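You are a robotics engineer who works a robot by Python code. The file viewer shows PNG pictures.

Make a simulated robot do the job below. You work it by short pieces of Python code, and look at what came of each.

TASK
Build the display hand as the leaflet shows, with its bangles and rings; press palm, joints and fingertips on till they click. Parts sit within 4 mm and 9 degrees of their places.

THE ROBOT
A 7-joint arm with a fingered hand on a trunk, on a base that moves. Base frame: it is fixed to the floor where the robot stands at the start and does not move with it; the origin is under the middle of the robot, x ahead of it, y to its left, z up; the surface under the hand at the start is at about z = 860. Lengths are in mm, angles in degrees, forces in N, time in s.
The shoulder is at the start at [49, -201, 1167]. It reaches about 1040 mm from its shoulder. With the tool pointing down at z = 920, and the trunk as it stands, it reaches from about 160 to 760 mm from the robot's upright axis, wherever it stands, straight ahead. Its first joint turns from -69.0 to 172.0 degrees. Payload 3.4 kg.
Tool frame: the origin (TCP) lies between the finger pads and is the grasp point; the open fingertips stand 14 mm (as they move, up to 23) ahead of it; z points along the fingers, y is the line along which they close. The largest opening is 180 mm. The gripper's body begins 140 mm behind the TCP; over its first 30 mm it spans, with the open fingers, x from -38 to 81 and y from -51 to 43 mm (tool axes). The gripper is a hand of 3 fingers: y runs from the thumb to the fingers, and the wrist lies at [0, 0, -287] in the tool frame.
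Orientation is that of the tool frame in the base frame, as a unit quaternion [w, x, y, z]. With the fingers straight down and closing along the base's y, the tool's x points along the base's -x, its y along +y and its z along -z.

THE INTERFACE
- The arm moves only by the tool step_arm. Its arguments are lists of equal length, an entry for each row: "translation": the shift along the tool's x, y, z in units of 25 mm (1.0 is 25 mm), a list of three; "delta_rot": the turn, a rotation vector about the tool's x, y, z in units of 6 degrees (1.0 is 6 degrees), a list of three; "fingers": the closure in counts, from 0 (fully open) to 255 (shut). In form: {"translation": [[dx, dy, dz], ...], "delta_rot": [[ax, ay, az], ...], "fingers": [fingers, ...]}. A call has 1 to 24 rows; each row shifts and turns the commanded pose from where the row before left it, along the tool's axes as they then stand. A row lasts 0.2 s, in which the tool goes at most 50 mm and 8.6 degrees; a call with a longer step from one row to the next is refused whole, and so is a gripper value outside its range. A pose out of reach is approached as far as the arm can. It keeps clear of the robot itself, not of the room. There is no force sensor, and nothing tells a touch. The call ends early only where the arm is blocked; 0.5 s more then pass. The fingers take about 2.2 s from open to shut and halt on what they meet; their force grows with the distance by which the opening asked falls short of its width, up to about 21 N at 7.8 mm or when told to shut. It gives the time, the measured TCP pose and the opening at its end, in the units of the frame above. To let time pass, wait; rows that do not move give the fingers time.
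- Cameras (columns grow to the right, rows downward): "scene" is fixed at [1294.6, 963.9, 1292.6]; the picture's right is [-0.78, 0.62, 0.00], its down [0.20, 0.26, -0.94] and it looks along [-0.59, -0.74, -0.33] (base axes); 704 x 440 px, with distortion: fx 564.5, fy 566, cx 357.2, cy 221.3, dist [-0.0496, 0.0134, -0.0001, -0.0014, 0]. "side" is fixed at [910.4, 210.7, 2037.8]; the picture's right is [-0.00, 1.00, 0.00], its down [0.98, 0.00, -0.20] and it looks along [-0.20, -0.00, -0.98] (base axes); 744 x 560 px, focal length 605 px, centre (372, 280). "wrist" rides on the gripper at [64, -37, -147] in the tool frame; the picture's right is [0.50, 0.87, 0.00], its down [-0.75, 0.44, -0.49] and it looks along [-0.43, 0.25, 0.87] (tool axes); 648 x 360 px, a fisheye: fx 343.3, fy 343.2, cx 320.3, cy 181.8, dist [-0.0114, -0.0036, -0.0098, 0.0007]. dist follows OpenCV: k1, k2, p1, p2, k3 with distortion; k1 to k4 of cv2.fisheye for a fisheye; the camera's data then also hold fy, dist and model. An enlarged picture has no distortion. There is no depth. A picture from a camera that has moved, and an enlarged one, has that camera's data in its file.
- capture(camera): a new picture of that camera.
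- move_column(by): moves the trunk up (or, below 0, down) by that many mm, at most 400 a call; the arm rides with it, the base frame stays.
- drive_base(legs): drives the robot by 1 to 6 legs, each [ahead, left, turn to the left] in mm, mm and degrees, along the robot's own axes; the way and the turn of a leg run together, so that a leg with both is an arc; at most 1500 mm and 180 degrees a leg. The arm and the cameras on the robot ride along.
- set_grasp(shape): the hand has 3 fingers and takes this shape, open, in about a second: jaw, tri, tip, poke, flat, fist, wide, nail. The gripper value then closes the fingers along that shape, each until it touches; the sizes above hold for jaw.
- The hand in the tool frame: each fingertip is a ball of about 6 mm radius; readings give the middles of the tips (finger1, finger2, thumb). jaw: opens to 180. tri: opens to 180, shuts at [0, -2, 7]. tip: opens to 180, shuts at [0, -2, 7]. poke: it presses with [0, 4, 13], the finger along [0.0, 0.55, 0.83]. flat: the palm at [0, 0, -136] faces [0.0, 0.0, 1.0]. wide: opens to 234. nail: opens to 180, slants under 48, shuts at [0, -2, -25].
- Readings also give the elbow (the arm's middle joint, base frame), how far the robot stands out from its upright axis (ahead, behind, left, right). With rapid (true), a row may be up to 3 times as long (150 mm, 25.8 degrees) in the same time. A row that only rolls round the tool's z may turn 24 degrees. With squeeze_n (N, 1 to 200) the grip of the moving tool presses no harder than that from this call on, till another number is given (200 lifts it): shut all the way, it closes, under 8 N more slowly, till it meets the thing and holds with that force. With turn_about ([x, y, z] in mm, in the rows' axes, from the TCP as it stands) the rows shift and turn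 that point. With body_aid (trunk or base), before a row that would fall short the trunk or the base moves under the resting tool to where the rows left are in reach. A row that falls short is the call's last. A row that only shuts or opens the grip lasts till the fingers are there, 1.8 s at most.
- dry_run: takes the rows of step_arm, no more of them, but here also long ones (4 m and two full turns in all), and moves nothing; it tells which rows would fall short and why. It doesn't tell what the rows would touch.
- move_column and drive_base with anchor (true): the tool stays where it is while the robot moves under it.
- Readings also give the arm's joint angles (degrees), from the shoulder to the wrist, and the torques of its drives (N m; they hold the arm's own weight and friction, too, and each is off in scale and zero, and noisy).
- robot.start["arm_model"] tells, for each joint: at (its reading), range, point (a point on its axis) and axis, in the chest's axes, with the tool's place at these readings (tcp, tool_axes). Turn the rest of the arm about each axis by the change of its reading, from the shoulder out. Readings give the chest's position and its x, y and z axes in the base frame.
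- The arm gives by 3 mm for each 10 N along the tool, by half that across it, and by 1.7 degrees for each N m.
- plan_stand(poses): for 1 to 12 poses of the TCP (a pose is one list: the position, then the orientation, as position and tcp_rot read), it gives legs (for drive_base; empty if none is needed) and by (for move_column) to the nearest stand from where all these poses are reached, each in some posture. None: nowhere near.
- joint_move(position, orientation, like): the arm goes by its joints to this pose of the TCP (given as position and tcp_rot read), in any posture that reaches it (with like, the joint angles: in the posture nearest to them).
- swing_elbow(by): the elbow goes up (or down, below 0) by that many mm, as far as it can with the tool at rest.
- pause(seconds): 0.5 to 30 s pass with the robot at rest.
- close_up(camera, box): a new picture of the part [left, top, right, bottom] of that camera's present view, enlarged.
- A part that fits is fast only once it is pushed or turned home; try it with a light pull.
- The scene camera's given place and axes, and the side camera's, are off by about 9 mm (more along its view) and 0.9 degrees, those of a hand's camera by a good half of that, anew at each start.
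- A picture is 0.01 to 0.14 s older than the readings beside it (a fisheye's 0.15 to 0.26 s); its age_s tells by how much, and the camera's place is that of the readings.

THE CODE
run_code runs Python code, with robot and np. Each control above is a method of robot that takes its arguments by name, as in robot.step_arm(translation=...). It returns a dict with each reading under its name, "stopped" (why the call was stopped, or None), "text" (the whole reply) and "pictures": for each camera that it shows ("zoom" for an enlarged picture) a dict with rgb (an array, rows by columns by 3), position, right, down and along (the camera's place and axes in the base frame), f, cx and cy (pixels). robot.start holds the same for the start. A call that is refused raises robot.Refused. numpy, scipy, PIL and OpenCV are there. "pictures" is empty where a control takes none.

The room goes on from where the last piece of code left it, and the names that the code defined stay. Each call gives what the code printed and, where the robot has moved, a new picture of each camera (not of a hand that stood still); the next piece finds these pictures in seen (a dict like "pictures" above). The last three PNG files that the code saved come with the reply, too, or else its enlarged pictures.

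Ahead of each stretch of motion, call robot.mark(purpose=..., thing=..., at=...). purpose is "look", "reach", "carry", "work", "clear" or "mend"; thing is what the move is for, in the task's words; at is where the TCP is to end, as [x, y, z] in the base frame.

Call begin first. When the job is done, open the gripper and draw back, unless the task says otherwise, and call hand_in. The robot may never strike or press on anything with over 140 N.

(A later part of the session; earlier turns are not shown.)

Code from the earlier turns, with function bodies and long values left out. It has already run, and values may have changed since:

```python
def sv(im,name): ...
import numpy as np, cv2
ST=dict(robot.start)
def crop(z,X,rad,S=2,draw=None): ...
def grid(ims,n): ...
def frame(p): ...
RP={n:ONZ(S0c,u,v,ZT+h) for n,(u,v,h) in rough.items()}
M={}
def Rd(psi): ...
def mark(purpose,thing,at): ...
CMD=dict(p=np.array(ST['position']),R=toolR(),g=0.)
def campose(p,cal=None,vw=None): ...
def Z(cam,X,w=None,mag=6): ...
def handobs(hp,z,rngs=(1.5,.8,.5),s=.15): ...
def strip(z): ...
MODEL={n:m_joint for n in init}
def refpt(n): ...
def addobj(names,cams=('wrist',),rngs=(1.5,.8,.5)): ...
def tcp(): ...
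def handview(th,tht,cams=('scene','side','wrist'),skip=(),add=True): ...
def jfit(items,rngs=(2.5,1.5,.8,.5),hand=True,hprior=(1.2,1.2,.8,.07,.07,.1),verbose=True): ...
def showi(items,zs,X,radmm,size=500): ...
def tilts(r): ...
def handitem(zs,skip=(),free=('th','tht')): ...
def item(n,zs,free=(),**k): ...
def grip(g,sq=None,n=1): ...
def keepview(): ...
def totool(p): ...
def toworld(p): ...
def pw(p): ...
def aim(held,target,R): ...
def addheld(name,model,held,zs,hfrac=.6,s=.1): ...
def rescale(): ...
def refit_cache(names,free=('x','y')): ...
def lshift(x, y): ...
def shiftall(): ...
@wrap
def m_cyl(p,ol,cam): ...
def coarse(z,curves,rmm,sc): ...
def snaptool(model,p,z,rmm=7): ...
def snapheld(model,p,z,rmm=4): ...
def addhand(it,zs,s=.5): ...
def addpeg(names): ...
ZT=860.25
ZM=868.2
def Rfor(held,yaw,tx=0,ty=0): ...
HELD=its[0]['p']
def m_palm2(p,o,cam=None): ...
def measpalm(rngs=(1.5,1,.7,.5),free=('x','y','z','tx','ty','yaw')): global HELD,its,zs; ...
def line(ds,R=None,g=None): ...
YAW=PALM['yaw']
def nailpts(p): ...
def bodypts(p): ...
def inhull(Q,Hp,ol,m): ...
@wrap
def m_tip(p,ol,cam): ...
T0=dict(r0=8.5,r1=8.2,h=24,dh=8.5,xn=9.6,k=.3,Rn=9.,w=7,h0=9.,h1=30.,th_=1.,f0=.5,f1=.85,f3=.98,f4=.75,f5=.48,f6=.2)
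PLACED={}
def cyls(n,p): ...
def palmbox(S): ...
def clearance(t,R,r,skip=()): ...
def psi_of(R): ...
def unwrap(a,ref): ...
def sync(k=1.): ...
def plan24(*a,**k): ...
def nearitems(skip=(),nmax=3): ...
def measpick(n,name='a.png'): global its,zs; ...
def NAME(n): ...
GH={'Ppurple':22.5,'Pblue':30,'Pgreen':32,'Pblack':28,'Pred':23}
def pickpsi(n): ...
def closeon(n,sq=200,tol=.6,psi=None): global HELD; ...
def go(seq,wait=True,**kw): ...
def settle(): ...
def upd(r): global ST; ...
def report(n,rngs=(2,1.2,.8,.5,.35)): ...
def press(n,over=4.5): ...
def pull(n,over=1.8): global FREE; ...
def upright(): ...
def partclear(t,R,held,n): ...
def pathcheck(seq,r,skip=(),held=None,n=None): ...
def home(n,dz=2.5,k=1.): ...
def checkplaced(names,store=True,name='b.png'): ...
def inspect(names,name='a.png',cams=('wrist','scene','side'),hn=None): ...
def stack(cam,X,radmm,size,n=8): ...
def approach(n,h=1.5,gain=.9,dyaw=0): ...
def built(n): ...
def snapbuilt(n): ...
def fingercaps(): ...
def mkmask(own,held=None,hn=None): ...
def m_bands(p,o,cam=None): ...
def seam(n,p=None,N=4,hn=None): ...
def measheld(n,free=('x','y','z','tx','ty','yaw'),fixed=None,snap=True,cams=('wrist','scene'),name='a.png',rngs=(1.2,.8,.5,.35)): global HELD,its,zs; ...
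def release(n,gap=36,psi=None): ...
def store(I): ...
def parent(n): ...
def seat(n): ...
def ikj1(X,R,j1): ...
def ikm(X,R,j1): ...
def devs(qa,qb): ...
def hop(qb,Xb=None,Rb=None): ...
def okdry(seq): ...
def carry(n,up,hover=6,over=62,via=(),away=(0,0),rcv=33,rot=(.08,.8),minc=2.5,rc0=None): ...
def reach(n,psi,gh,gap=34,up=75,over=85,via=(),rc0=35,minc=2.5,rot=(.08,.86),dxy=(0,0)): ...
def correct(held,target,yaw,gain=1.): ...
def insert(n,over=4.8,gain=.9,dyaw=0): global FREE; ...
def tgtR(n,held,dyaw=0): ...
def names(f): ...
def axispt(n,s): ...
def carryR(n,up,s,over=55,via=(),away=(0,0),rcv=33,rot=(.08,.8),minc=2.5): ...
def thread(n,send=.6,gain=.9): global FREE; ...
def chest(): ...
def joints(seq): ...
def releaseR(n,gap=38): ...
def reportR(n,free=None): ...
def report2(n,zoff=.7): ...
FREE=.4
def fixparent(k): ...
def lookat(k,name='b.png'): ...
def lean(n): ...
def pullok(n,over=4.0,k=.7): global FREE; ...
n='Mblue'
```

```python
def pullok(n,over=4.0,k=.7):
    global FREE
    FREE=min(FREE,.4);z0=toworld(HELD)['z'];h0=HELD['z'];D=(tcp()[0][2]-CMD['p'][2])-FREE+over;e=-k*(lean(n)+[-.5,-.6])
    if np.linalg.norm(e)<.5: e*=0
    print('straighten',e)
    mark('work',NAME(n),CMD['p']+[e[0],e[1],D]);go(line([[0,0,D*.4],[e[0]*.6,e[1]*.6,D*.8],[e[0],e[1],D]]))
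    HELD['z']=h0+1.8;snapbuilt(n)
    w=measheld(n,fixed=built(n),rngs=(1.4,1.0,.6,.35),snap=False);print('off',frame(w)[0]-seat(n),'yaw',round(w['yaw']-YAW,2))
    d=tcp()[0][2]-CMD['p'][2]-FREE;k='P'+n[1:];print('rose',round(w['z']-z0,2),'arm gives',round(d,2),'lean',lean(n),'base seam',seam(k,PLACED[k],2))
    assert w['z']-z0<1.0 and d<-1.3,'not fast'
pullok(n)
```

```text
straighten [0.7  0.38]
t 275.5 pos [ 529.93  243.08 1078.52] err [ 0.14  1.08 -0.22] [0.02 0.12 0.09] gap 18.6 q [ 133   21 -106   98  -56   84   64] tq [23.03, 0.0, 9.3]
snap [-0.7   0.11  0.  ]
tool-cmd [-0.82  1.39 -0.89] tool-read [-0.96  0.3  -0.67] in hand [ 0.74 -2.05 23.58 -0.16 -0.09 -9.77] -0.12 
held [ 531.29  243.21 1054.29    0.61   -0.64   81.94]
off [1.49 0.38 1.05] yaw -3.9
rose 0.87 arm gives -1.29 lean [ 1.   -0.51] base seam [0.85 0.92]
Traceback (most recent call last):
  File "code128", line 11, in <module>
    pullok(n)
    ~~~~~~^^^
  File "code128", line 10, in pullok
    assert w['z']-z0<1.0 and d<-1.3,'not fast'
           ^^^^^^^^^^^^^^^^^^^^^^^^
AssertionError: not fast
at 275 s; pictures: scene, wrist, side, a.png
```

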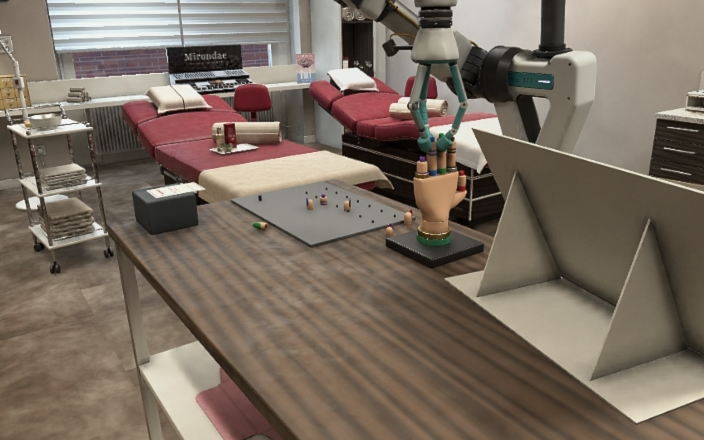

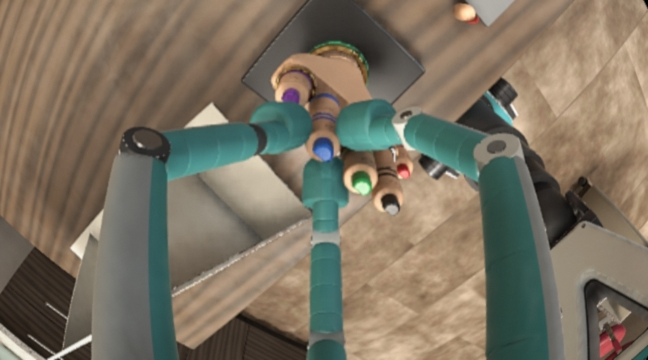

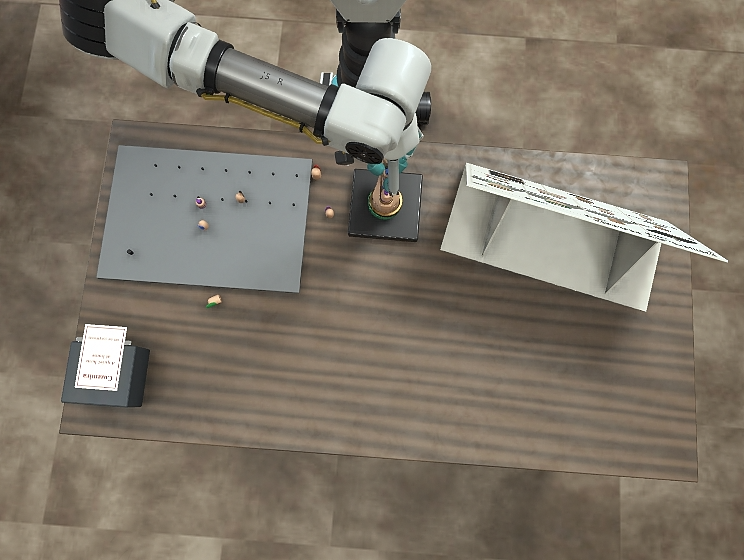

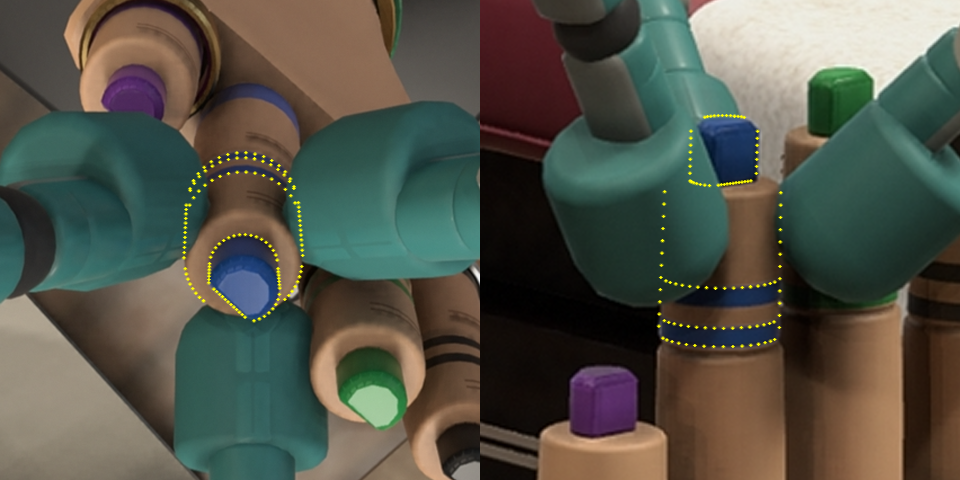

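```python
release(n,gap=34)
PLACED['Pblue'].update(z=1014.95);PLACED['Mblue'].update(z=1054.2,x=530.6,y=243.3)
n='Mpurple'
p=M[n];X=np.array([p['x'],p['y'],p['z']+GH[n]+7]);print(pickpsi(n),clearance(X,Rd(pickpsi(n)),23,[n]))
reach(n,pickpsi(n),GH[n]-.8,gap=32,up=66,over=85,rc0=30,dxy=(0.5,2))
measpick(n)
lookat('Mblue');lookat('Mgreen','c.png');print([(k,seam(k,PLACED[k],2)) for k in ['Ppurple','Pblue','Pgreen','Pblack']])
```

```text
t 277.4 pos [ 530.94  241.97 1081.71] err [-0.71  0.11  2.26] [-0.05  0.21 -0.13] gap 34.0 q [ 133   21 -106   98  -56   84   63] tq [20.7, -0.05, 7.56]
177.02838388325404 {'Tblue': (18.0, 12.7)}
rows 20
path clearance {'Ppurple': (18.5, 14.9), 'Pgreen': (13.2, 10.4), 'Mgreen': (4.6, 2.8), 'Mblue': (6.3, 8.1), 'Mpurple': (5.8, 7.5), 'Tblue': (16.2, 10.7)} (99, None)
t 282.4 pos [ 522.56 -123.23  888.24] err [0.49 1.08 1.39] [ 0.11 -0.13 -0.16] gap 31.9 q [ 113   76 -108  114  -87   87  -49] tq [13.9, -6.29, 8.27]
snap [-0.57 -0.31  0.  ]
tool [ 521.76 -123.65  887.35] -cmd [-0.31  0.66  0.5 ] [ 0.11 -0.13 -0.14] -read [-0.79 -0.42 -0.89 -0.   -0.    0.02]
  Mpurple {} ['wr 137/138 0.07']
  Tblue {} ['wr 55/74 0.12']
  Tblack {} ['wr 46/76 0.23']
  Mpurple {'yaw': 177.52} ['wr 137/138 0.07']
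part in tool [-0.09  2.71 19.14] tips [[18.3, 11.3, 7.8], [-20.0, 12.0, 7.2], [0.1, -21.7, 6.8]]
  Mblue {'x': 530.85, 'y': 243.13, 'z': 1054.34, 'tx': 0.27, 'ty': -0.29, 'yaw': 83.71} ['sc 101/118 0.11', 'si 129/132 0.06']
Mblue off [1.05 0.3  1.26]
Pblue leans [0.83 1.24]
  Mgreen {'x': 506.34, 'y': 244.41, 'z': 1056.84, 'tx': 0.18, 'ty': 1.51, 'yaw': 87.14} ['sc 103/118 0.04', 'si 115/131 0.07']
Mgreen off [-0.01  0.04  1.22]
Pgreen leans [1.38 0.58]
[('Ppurple', array([0.81, 0.72])), ('Pblue', array([1.15, 1.24])), ('Pgreen', array([0.95, 1.  ])), ('Pblack', array([1.03, 1.14]))]
at 282 s; pictures: scene, wrist, side, a.png, b.png, c.png
```

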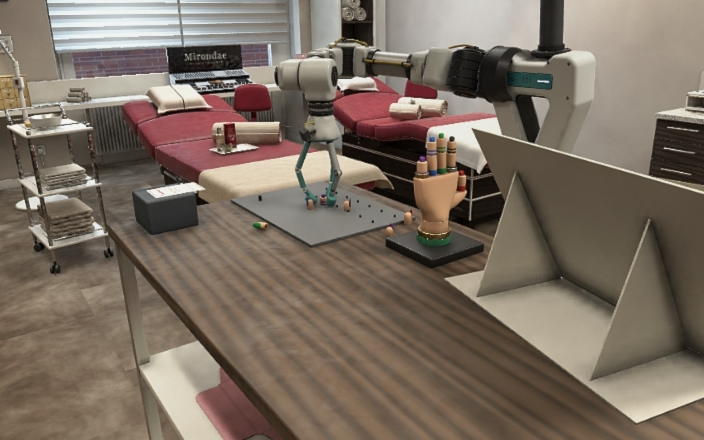

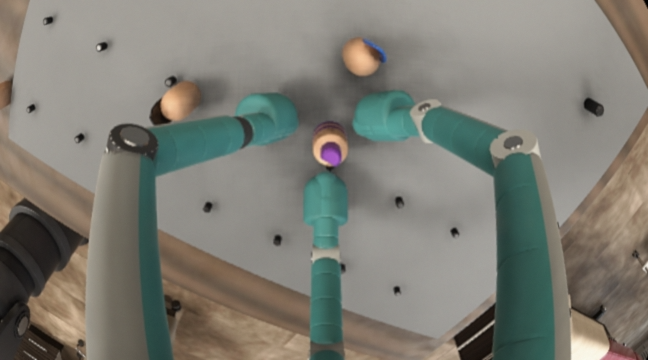

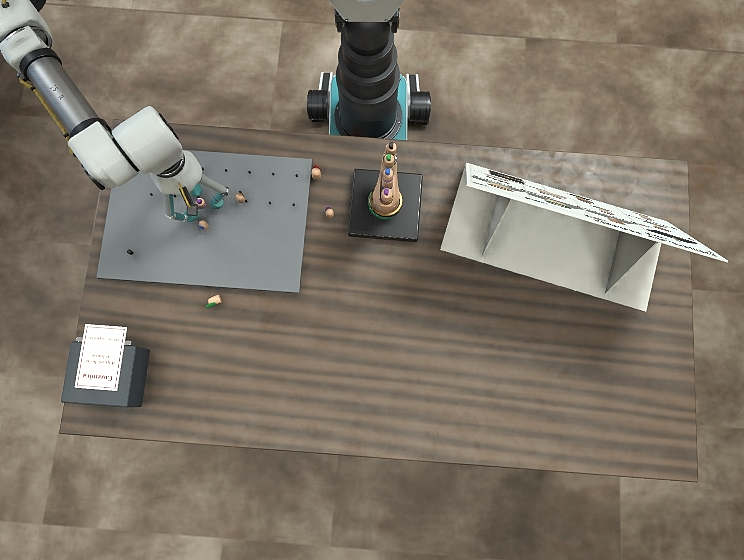

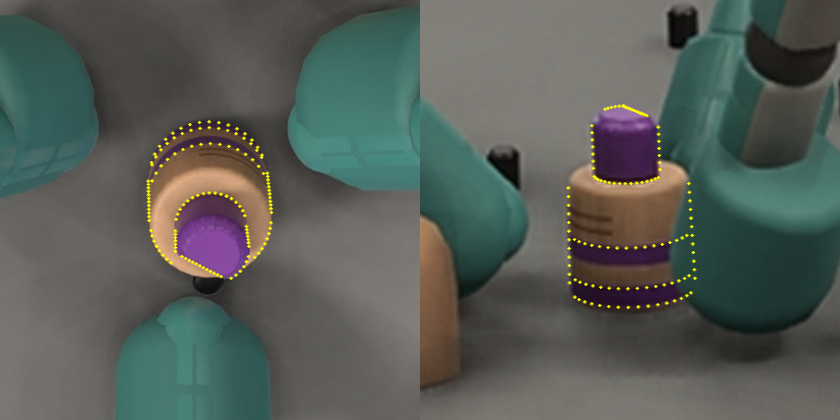

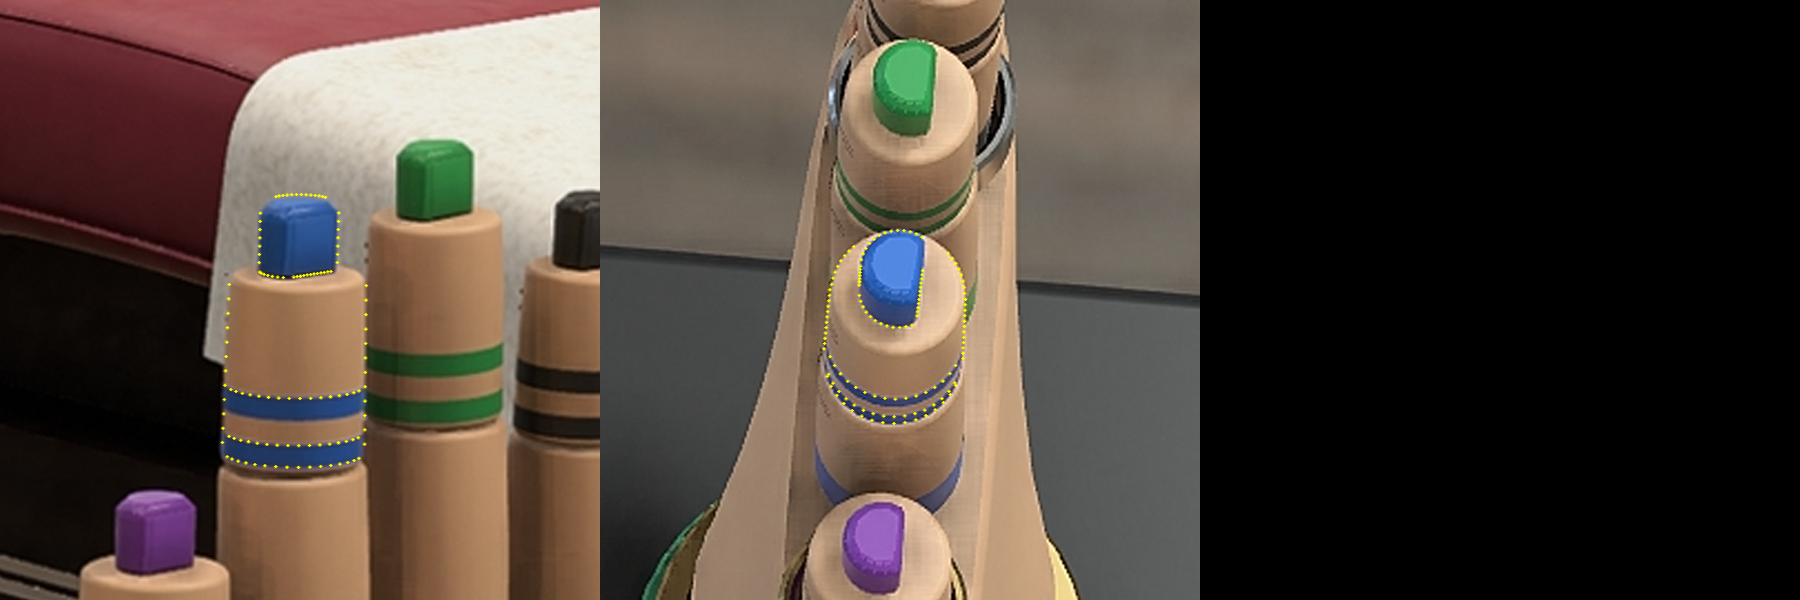

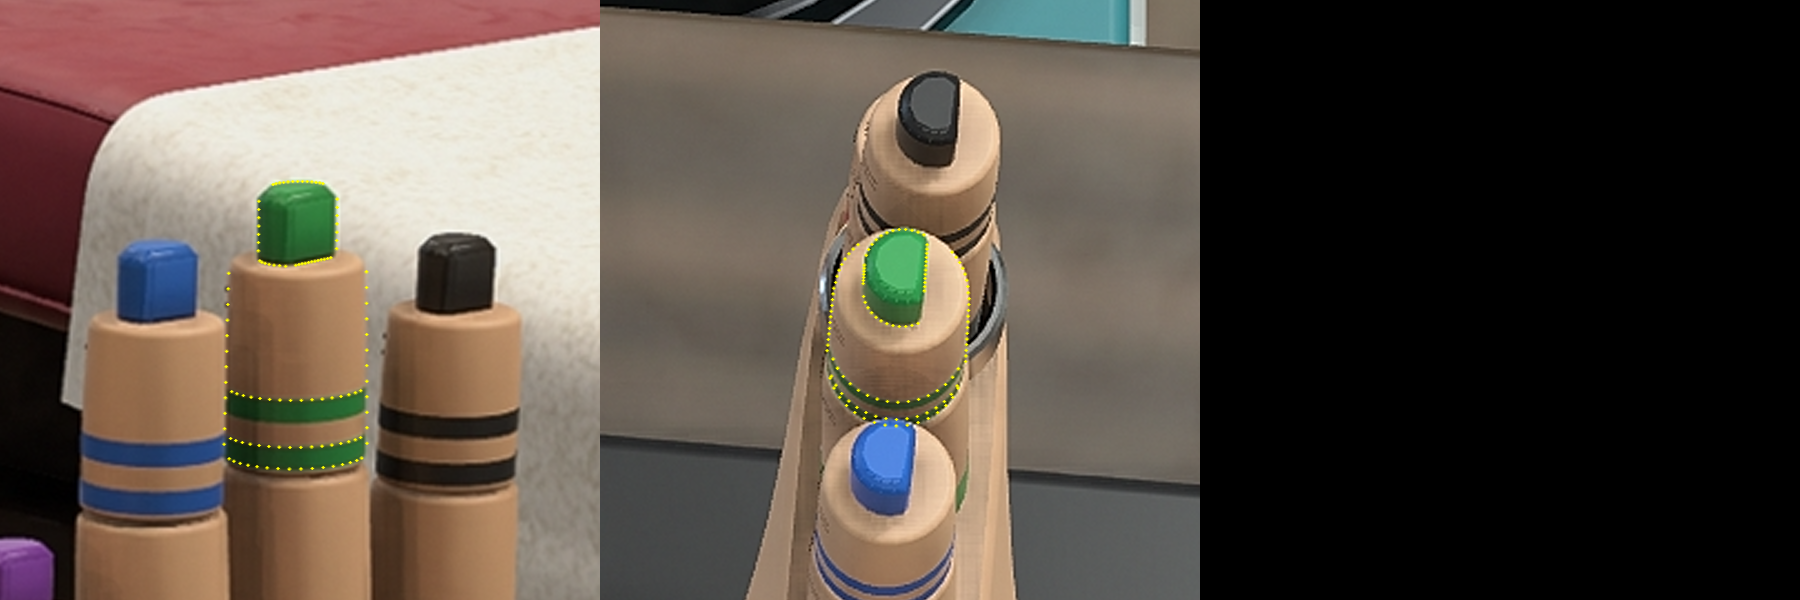

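```python
c=np.array([505,-128,872.]);z=Z('scene',c);zw=Z('wrist',c,w=150)
G=[(np.array([[x,y,ZM+h] for h in (0,3,6,9)]),(255,0,0)) for x,y in [(480,-100)]]
t,R=tcp();B=np.array([t+R@np.array(f) for f in ST['fingertips']]);print(B)
sv(grid([cv2.resize(crop(z,c,130,3,draw=G),(780,780)),cv2.resize(crop(zw,c,170,2),(780,780))],2),'a.png');print(z['f']/np.linalg.norm(c-campose(z)[0])*3)
```

```text
[[ 539.44 -135.91  879.57]
 [ 501.16 -134.53  880.08]
 [ 523.06 -101.97  880.59]]
7.240776172520191
at 282 s; pictures: a.png
```

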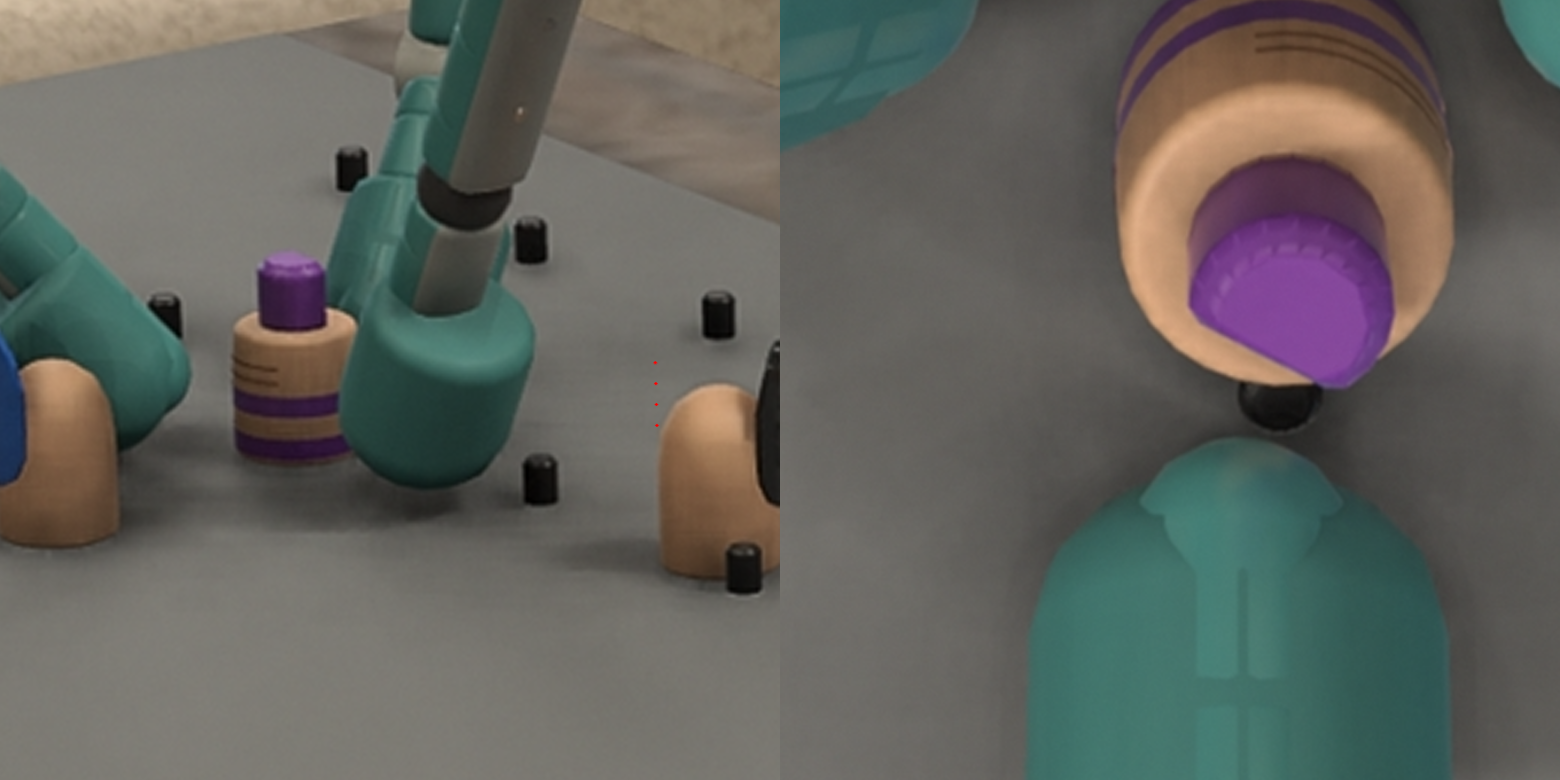

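```python
GH[n]=13.2
closeon(n,sq=11)
w=measheld(n,fixed=lambda zs:nearitems([n],1))
```

```text
shift [-0.16 -2.26  1.05]
t 284.3 pos [ 521.44 -126.58  889.34] err [-0.46 -0.01  1.44] [ 0.07  0.01 -0.09] gap 20.4 q [ 113   76 -108  114  -87   87  -50] tq [13.43, -6.27, 8.29]
[[10.6, 6.0, 5.5], [-9.6, 5.9, 6.1], [0.1, -14.0, 6.1]]
snapheld [-0.1  -1.22  0.  ]
tool-cmd [-0.3  -0.04  1.21] tool-read [ 0.16 -0.04 -0.22] in hand [-0.7  -1.55 20.12 -1.1  -1.74  5.23] -0.44 
held [ 520.98 -125.    868.99    1.17    1.69 -177.24]
at 284 s; pictures: scene, wrist, side, a.png
```

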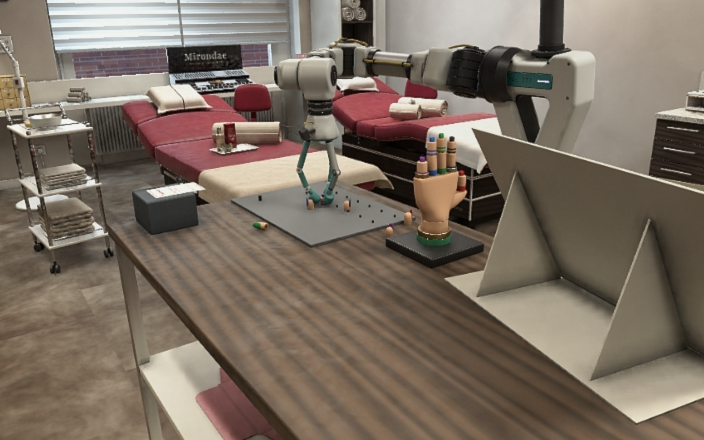

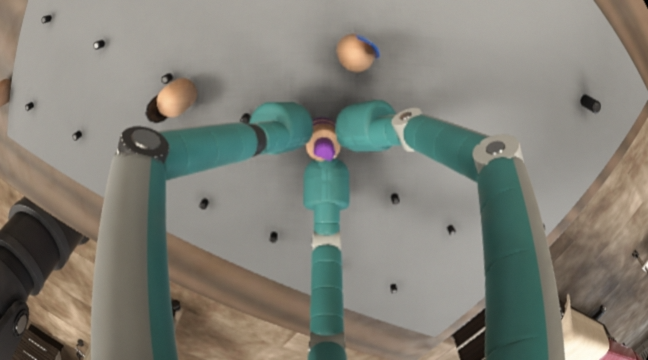

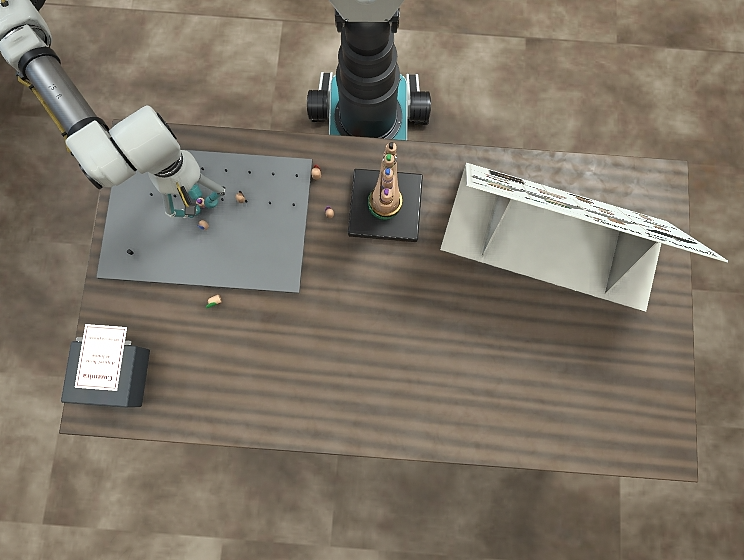

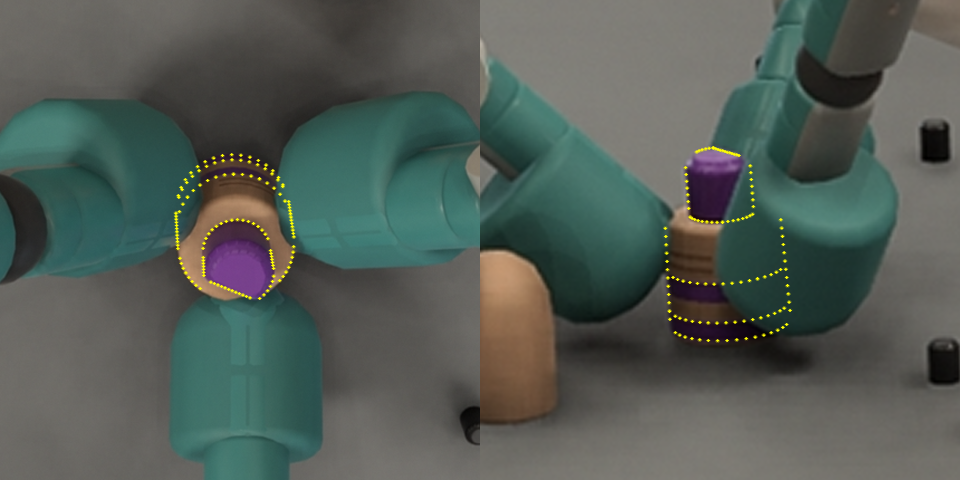

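```python
w=carry(n,80,hover=6,over=62,via=[np.array([560,100,1090.])],away=(2.,-1.2))
```

```text
rows 22 psi 80
path clearance {'Tblue': (20.5, 13.7), 'Mblue': (4.8, 1.1), 'Pblue': (11.7, 7.5), 'Ppurple': (14.4, 12.0)} (6.2, 'Ppurple')
t 289.6 pos [ 555.25  240.93 1080.87] err [0.54 0.1  2.48] [ 0.3  -0.23 -0.01] gap 19.4 q [ 130   19 -106   91  -57   88   77] tq [21.33, -0.7, 7.34]
snap [-0.86  1.36  0.  ]
snapheld [-0.94 -1.42 -0.04]
tool-cmd [-0.5   1.66  1.58] tool-read [-1.04  1.56 -0.9 ] in hand [-0.39 -2.02 19.47  1.31  0.92  7.67] -0.53 
held [ 555.91  242.11 1060.47   -1.92    2.58   88.18]
off [ 2.    0.19 17.25] yaw 2.34 [[9.4, 4.8, 4.4], [-10.1, 6.1, 6.4], [0.1, -14.7, 6.2]]
at 290 s; pictures: scene, wrist, side, a.png
```

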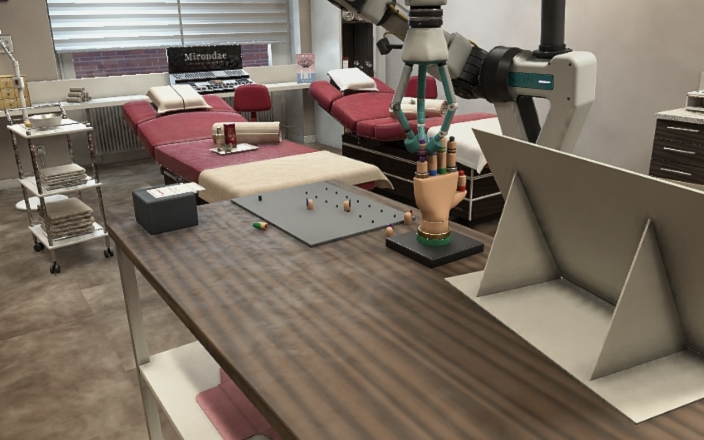

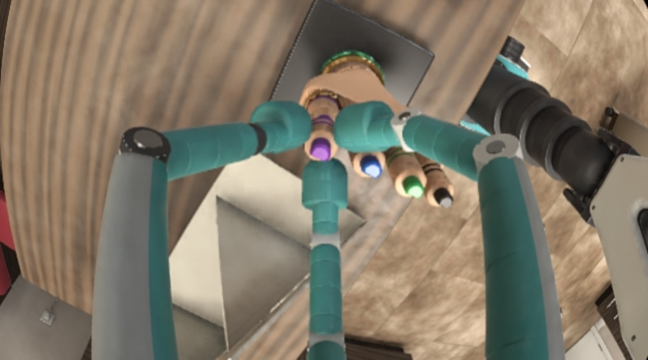

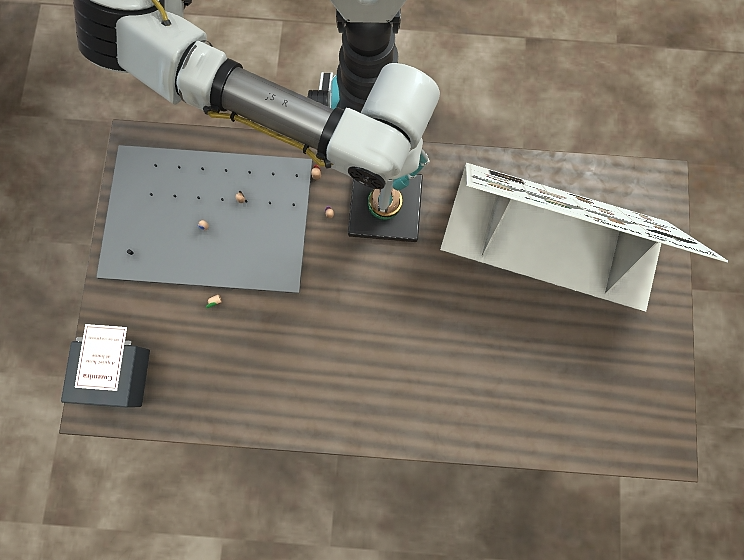

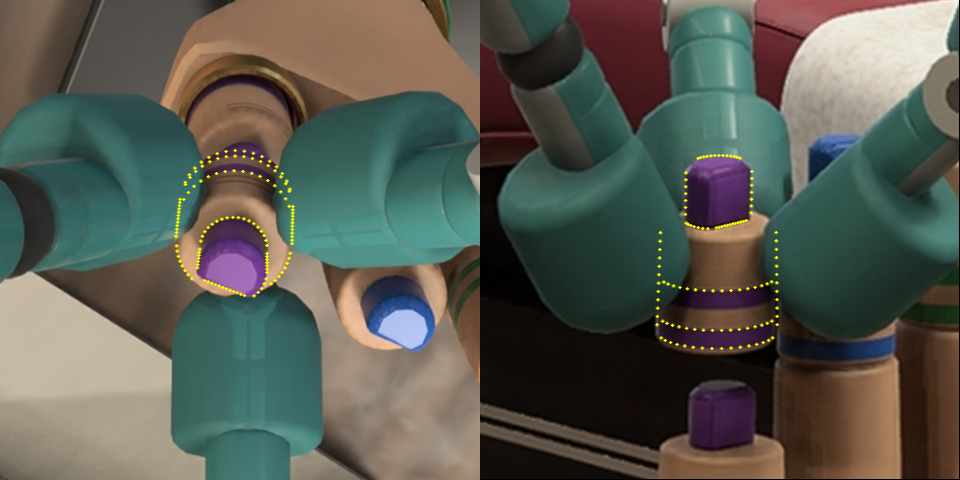

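```python
X,R=correct(HELD,seat(n),YAW+1);t,Rn=tcp();print(clearance(t+X-CMD['p'],R,13.8,[n]))
w=insert(n,over=6.2,gain=.85,dyaw=1)
```

```text
{'Ppurple': (1.5, 3.1), 'Pblue': (1.1, -2.5), 'Mblue': (1.5, -1.7)}
t 292.8 pos [ 552.35  241.84 1062.21] err [0.22 1.76 7.36] [ 0.1  -0.15 -0.26] gap 19.8 q [ 131   20 -107   96  -59   83   80] tq [15.75, -2.98, 3.37]
snap [-0.86  0.17  0.  ]
snapheld [-0.47  0.05  0.  ]
tool-cmd [-0.89  2.17  6.63] tool-read [-1.11  0.42 -0.74] in hand [-0.2  -2.37 17.56  1.31  0.29  7.24] -0.57 
held [ 554.05  242.11 1043.98    0.4    -0.05   86.2 ]
off [0.15 0.19 0.75] yaw 0.37 [[10.1, 4.3, 4.6], [-10.0, 4.7, 5.5], [0.1, -14.7, 6.2]]
at 293 s; pictures: scene, wrist, side, a.png
```

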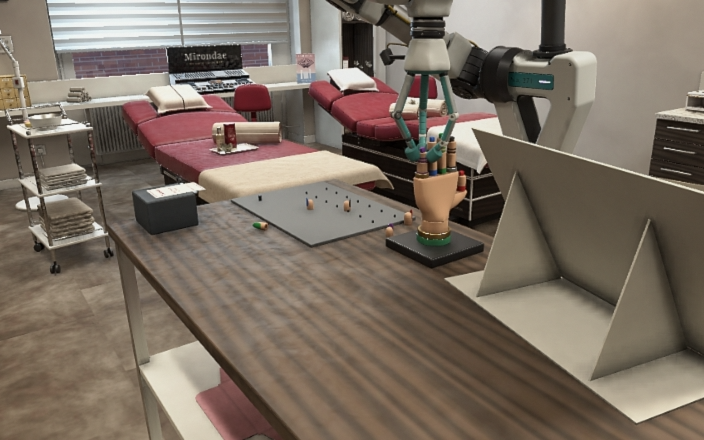

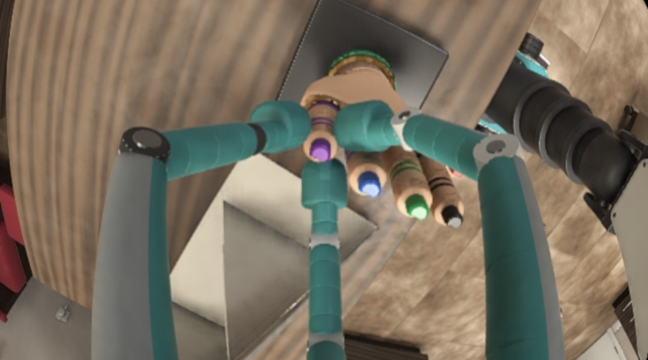

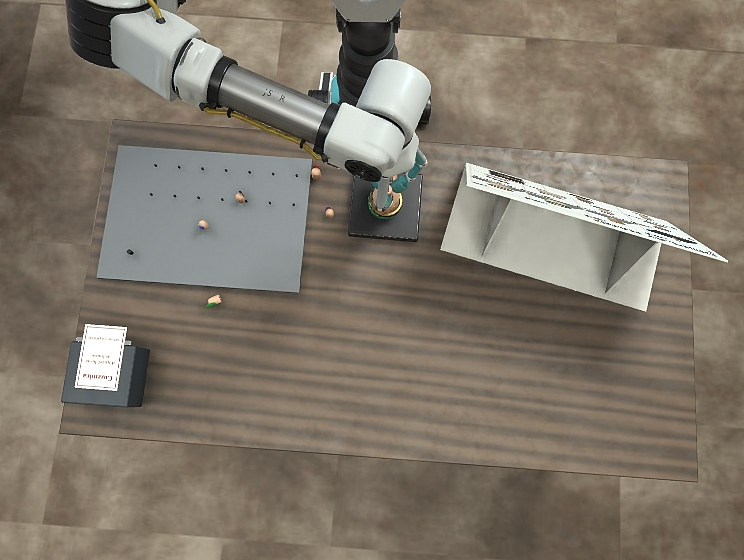

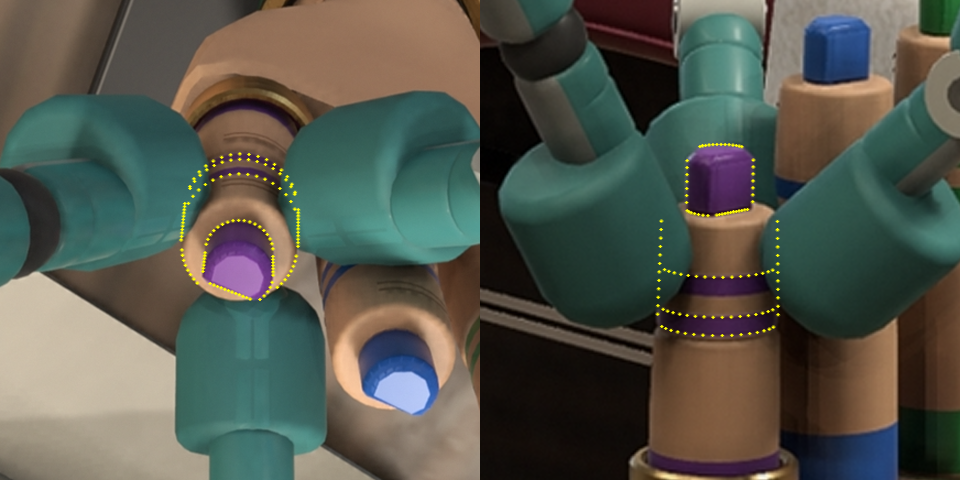

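```python
z=Z('scene',seat(n)+[-30,0,0]);ims=[crop(z,seat(k)+[0,0,1],36,6) for k in ['Mpurple','Mblue','Mgreen','Mblack']]
sv(grid(ims,2),'a.png');print(seam('Ppurple',PLACED['Ppurple']),seam(n))
```

```text
[0.73 0.66 0.74 0.63] [0.81 0.74 0.79 0.72]
at 293 s; pictures: a.png
```

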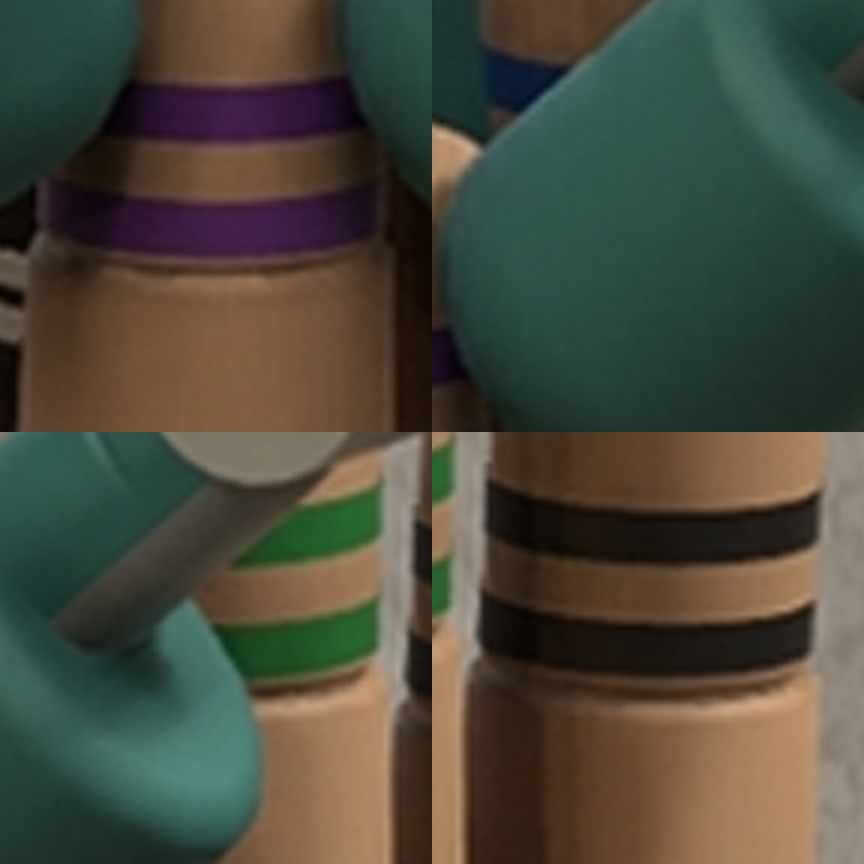

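```python
pullok(n,over=4.4)
```

```text
straighten [0. 0.]
t 294.1 pos [ 552.87  240.76 1064.85] err [ 0.74  0.67 -0.62] [-0.14  0.05 -0.06] gap 19.0 q [ 131   21 -107   96  -59   84   80] tq [23.51, 0.65, 8.91]
snap [-0.58  0.27  0.  ]
tool-cmd [-0.24  1.21 -1.31] tool-read [-0.98  0.54 -0.69] in hand [-0.39 -1.84 19.8   1.23 -1.8   7.67] -0.54 
held [ 554.2   241.39 1044.41    2.22   -0.3    86.79]
off [ 0.3  -0.53  1.18] yaw 0.95
rose 0.43 arm gives -1.71 lean [-0.01 -0.93] base seam [1.28 1.2 ]
at 294 s; pictures: scene, wrist, side, a.png
```

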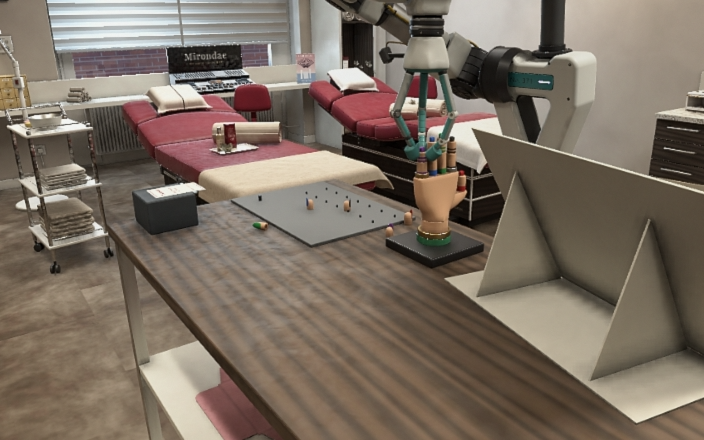

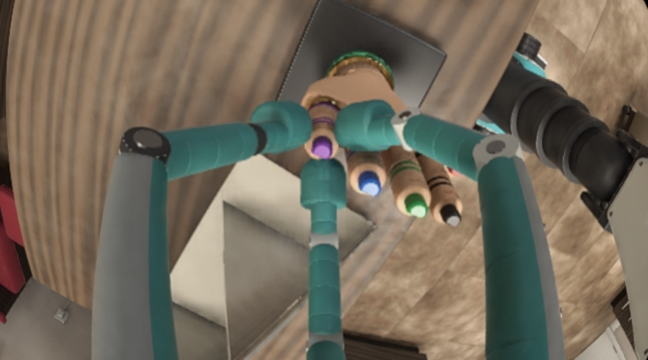

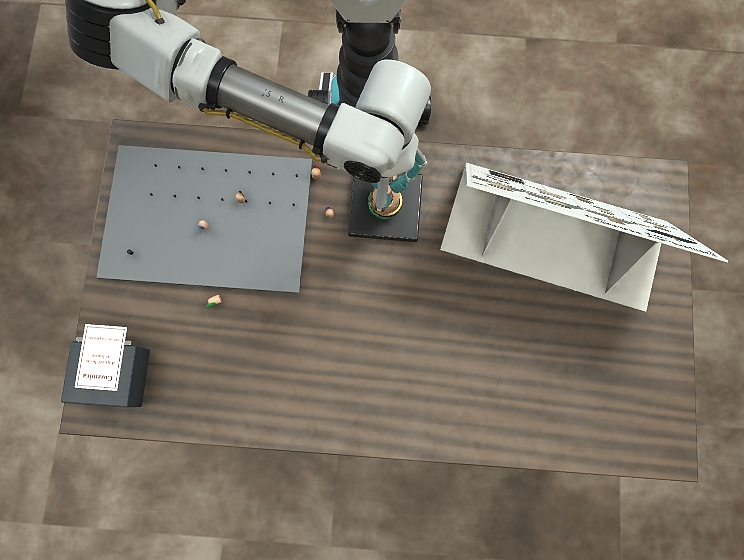

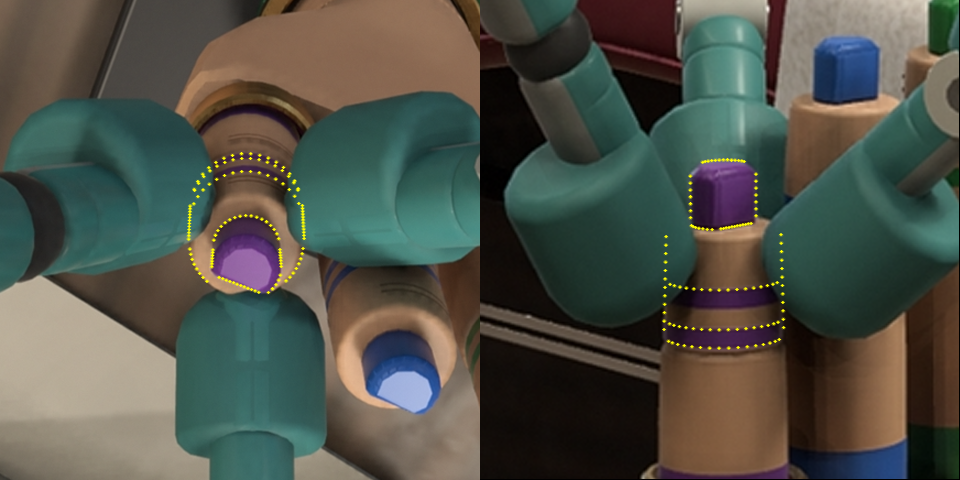

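```python
for k in ['Tblack','Tblue','Tred','Tpurple']: print(k,{a:(round(float(b),2) if np.isscalar(b) else b) for a,b in M[k].items()})
print(T0,RP['Tgreen'])
ims=[]
for cam in ['scene','side']:
    for k in ['Tblack','Tblue','Tred','Tpurple','Tgreen']:
        c=np.array([M[k]['x'],M[k]['y'],M[k]['z']+14]) if k in M else np.array([716,-89,868.])
        z=Z(cam,c);ims.append(cv2.resize(crop(z,c,int(22*z['f']/np.linalg.norm(c-campose(z)[0])),4),(380,380)))
sv(grid(ims,5),'a.png')
```

```text
Tblack {'r0': 8.27, 'r1': 8.03, 'h': 23.46, 'dh': 9.33, 'xn': 8.61, 'k': 0.08, 'Rn': 8.68, 'w': 6.19, 'h0': 8.06, 'h1': 30.26, 'th_': 1.0, 'f0': 0.41, 'f1': 0.83, 'f3': 1.02, 'f4': 0.87, 'f5': 0.52, 'f6': 0.19, 'x': 509.3, 'y': -48.17, 'z': 868.2, 'yaw': -42.65}
Tblue {'r0': 8.25, 'r1': 8.0, 'h': 23.24, 'dh': 8.8, 'xn': 8.56, 'k': -0.04, 'Rn': 9.05, 'w': 6.25, 'h0': 7.46, 'h1': 29.73, 'th_': 1.0, 'f0': 0.35, 'f1': 0.78, 'f3': 1.0, 'f4': 0.87, 'f5': 0.59, 'f6': 0.27, 'x': 567.4, 'y': -117.99, 'z': 868.2, 'yaw': 161.13}
Tred {'r0': 9.45, 'r1': 9.13, 'h': 27.55, 'dh': 9.13, 'xn': 9.66, 'k': 0.26, 'Rn': 8.7, 'w': 6.83, 'h0': 10.47, 'h1': 33.23, 'th_': 1.0, 'f0': 0.3, 'f1': 0.8, 'f3': 1.02, 'f4': 0.94, 'f5': 0.72, 'f6': 0.3, 'x': 453.35, 'y': 102.31, 'z': 860.25, 'yaw': -23.08}
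Tpurple {'r0': 8.27, 'r1': 8.12, 'h': 21.04, 'dh': 10.6, 'xn': 9.23, 'k': -0.19, 'Rn': 7.59, 'w': 6.06, 'h0': 6.32, 'h1': 25.68, 'th_': 1.0, 'f0': 0.51, 'f1': 0.87, 'f3': 1.06, 'f4': 0.73, 'f5': 0.66, 'f6': 0.22, 'x': 536.22, 'y': 131.9, 'z': 860.25, 'yaw': 29.07}
{'r0': 8.5, 'r1': 8.2, 'h': 24, 'dh': 8.5, 'xn': 9.6, 'k': 0.3, 'Rn': 9.0, 'w': 7, 'h0': 9.0, 'h1': 30.0, 'th_': 1.0, 'f0': 0.5, 'f1': 0.85, 'f3': 0.98, 'f4': 0.75, 'f5': 0.48, 'f6': 0.2} [715.55 -89.32 869.57]
at 294 s; pictures: a.png
```

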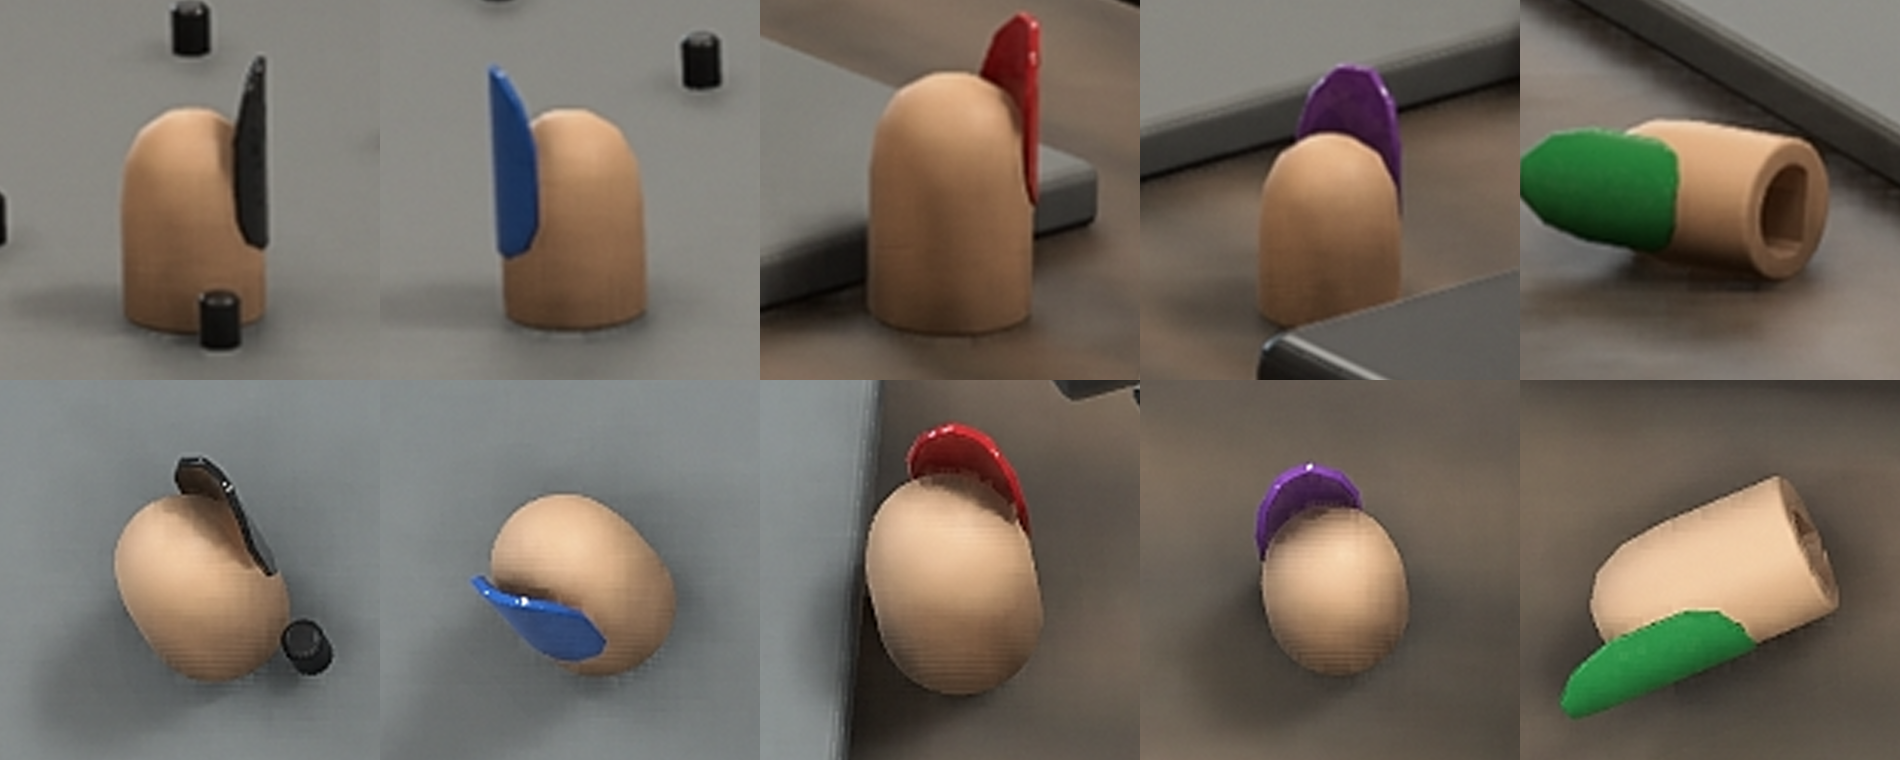

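```python
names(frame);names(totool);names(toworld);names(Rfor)
az=np.radians(-67);a_=np.array([np.cos(az),np.sin(az),0]);x_=-np.array([-np.sin(az),np.cos(az),0]);R0=np.array([x_,np.cross(a_,x_),a_]).T
pg={k:v for k,v in M['Tblue'].items() if k not in('x','y','z','yaw')}
pg.update(x=711,y=-77.5,z=ZT+8.3,yaw=0,tx=0,ty=0,R0=R0,h=25,h0=9,h1=31.5)
print(frame(pg),frame(dict(pg,yaw=10))[1],frame(dict(pg,tx=10))[1],frame(dict(pg,ty=10))[1])
c=np.array([716,-89,868.]);zz=[Z(k,c) for k in('scene','side')]
MODEL['Tgreen']=MODEL['Tblue']
I=[dict(n='Tgreen',m=MODEL['Tgreen'],p=pg,free=[],zs=zz)]
sv(grid(showi(I,zz,c,24,600),2),'a.png')
```

```text
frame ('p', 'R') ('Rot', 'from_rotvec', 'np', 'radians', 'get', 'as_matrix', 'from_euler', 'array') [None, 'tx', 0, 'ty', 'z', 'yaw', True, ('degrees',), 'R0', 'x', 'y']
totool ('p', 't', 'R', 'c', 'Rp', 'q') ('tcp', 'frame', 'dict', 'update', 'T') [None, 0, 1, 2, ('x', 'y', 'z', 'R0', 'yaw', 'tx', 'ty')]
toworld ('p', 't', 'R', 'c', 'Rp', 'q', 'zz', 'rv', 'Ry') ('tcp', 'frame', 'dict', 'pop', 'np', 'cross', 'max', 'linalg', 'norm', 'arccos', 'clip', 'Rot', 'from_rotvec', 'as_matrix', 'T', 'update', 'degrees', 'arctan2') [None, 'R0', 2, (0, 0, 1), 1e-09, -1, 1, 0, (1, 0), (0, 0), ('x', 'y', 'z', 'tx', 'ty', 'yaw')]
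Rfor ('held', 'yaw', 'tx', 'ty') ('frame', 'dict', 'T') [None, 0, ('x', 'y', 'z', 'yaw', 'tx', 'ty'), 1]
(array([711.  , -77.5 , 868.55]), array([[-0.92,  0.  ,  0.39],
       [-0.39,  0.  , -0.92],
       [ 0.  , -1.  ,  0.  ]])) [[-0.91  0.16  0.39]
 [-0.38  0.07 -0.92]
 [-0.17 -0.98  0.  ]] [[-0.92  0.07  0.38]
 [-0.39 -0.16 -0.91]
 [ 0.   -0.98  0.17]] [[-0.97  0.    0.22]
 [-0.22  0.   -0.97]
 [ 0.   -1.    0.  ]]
at 294 s; pictures: a.png
```

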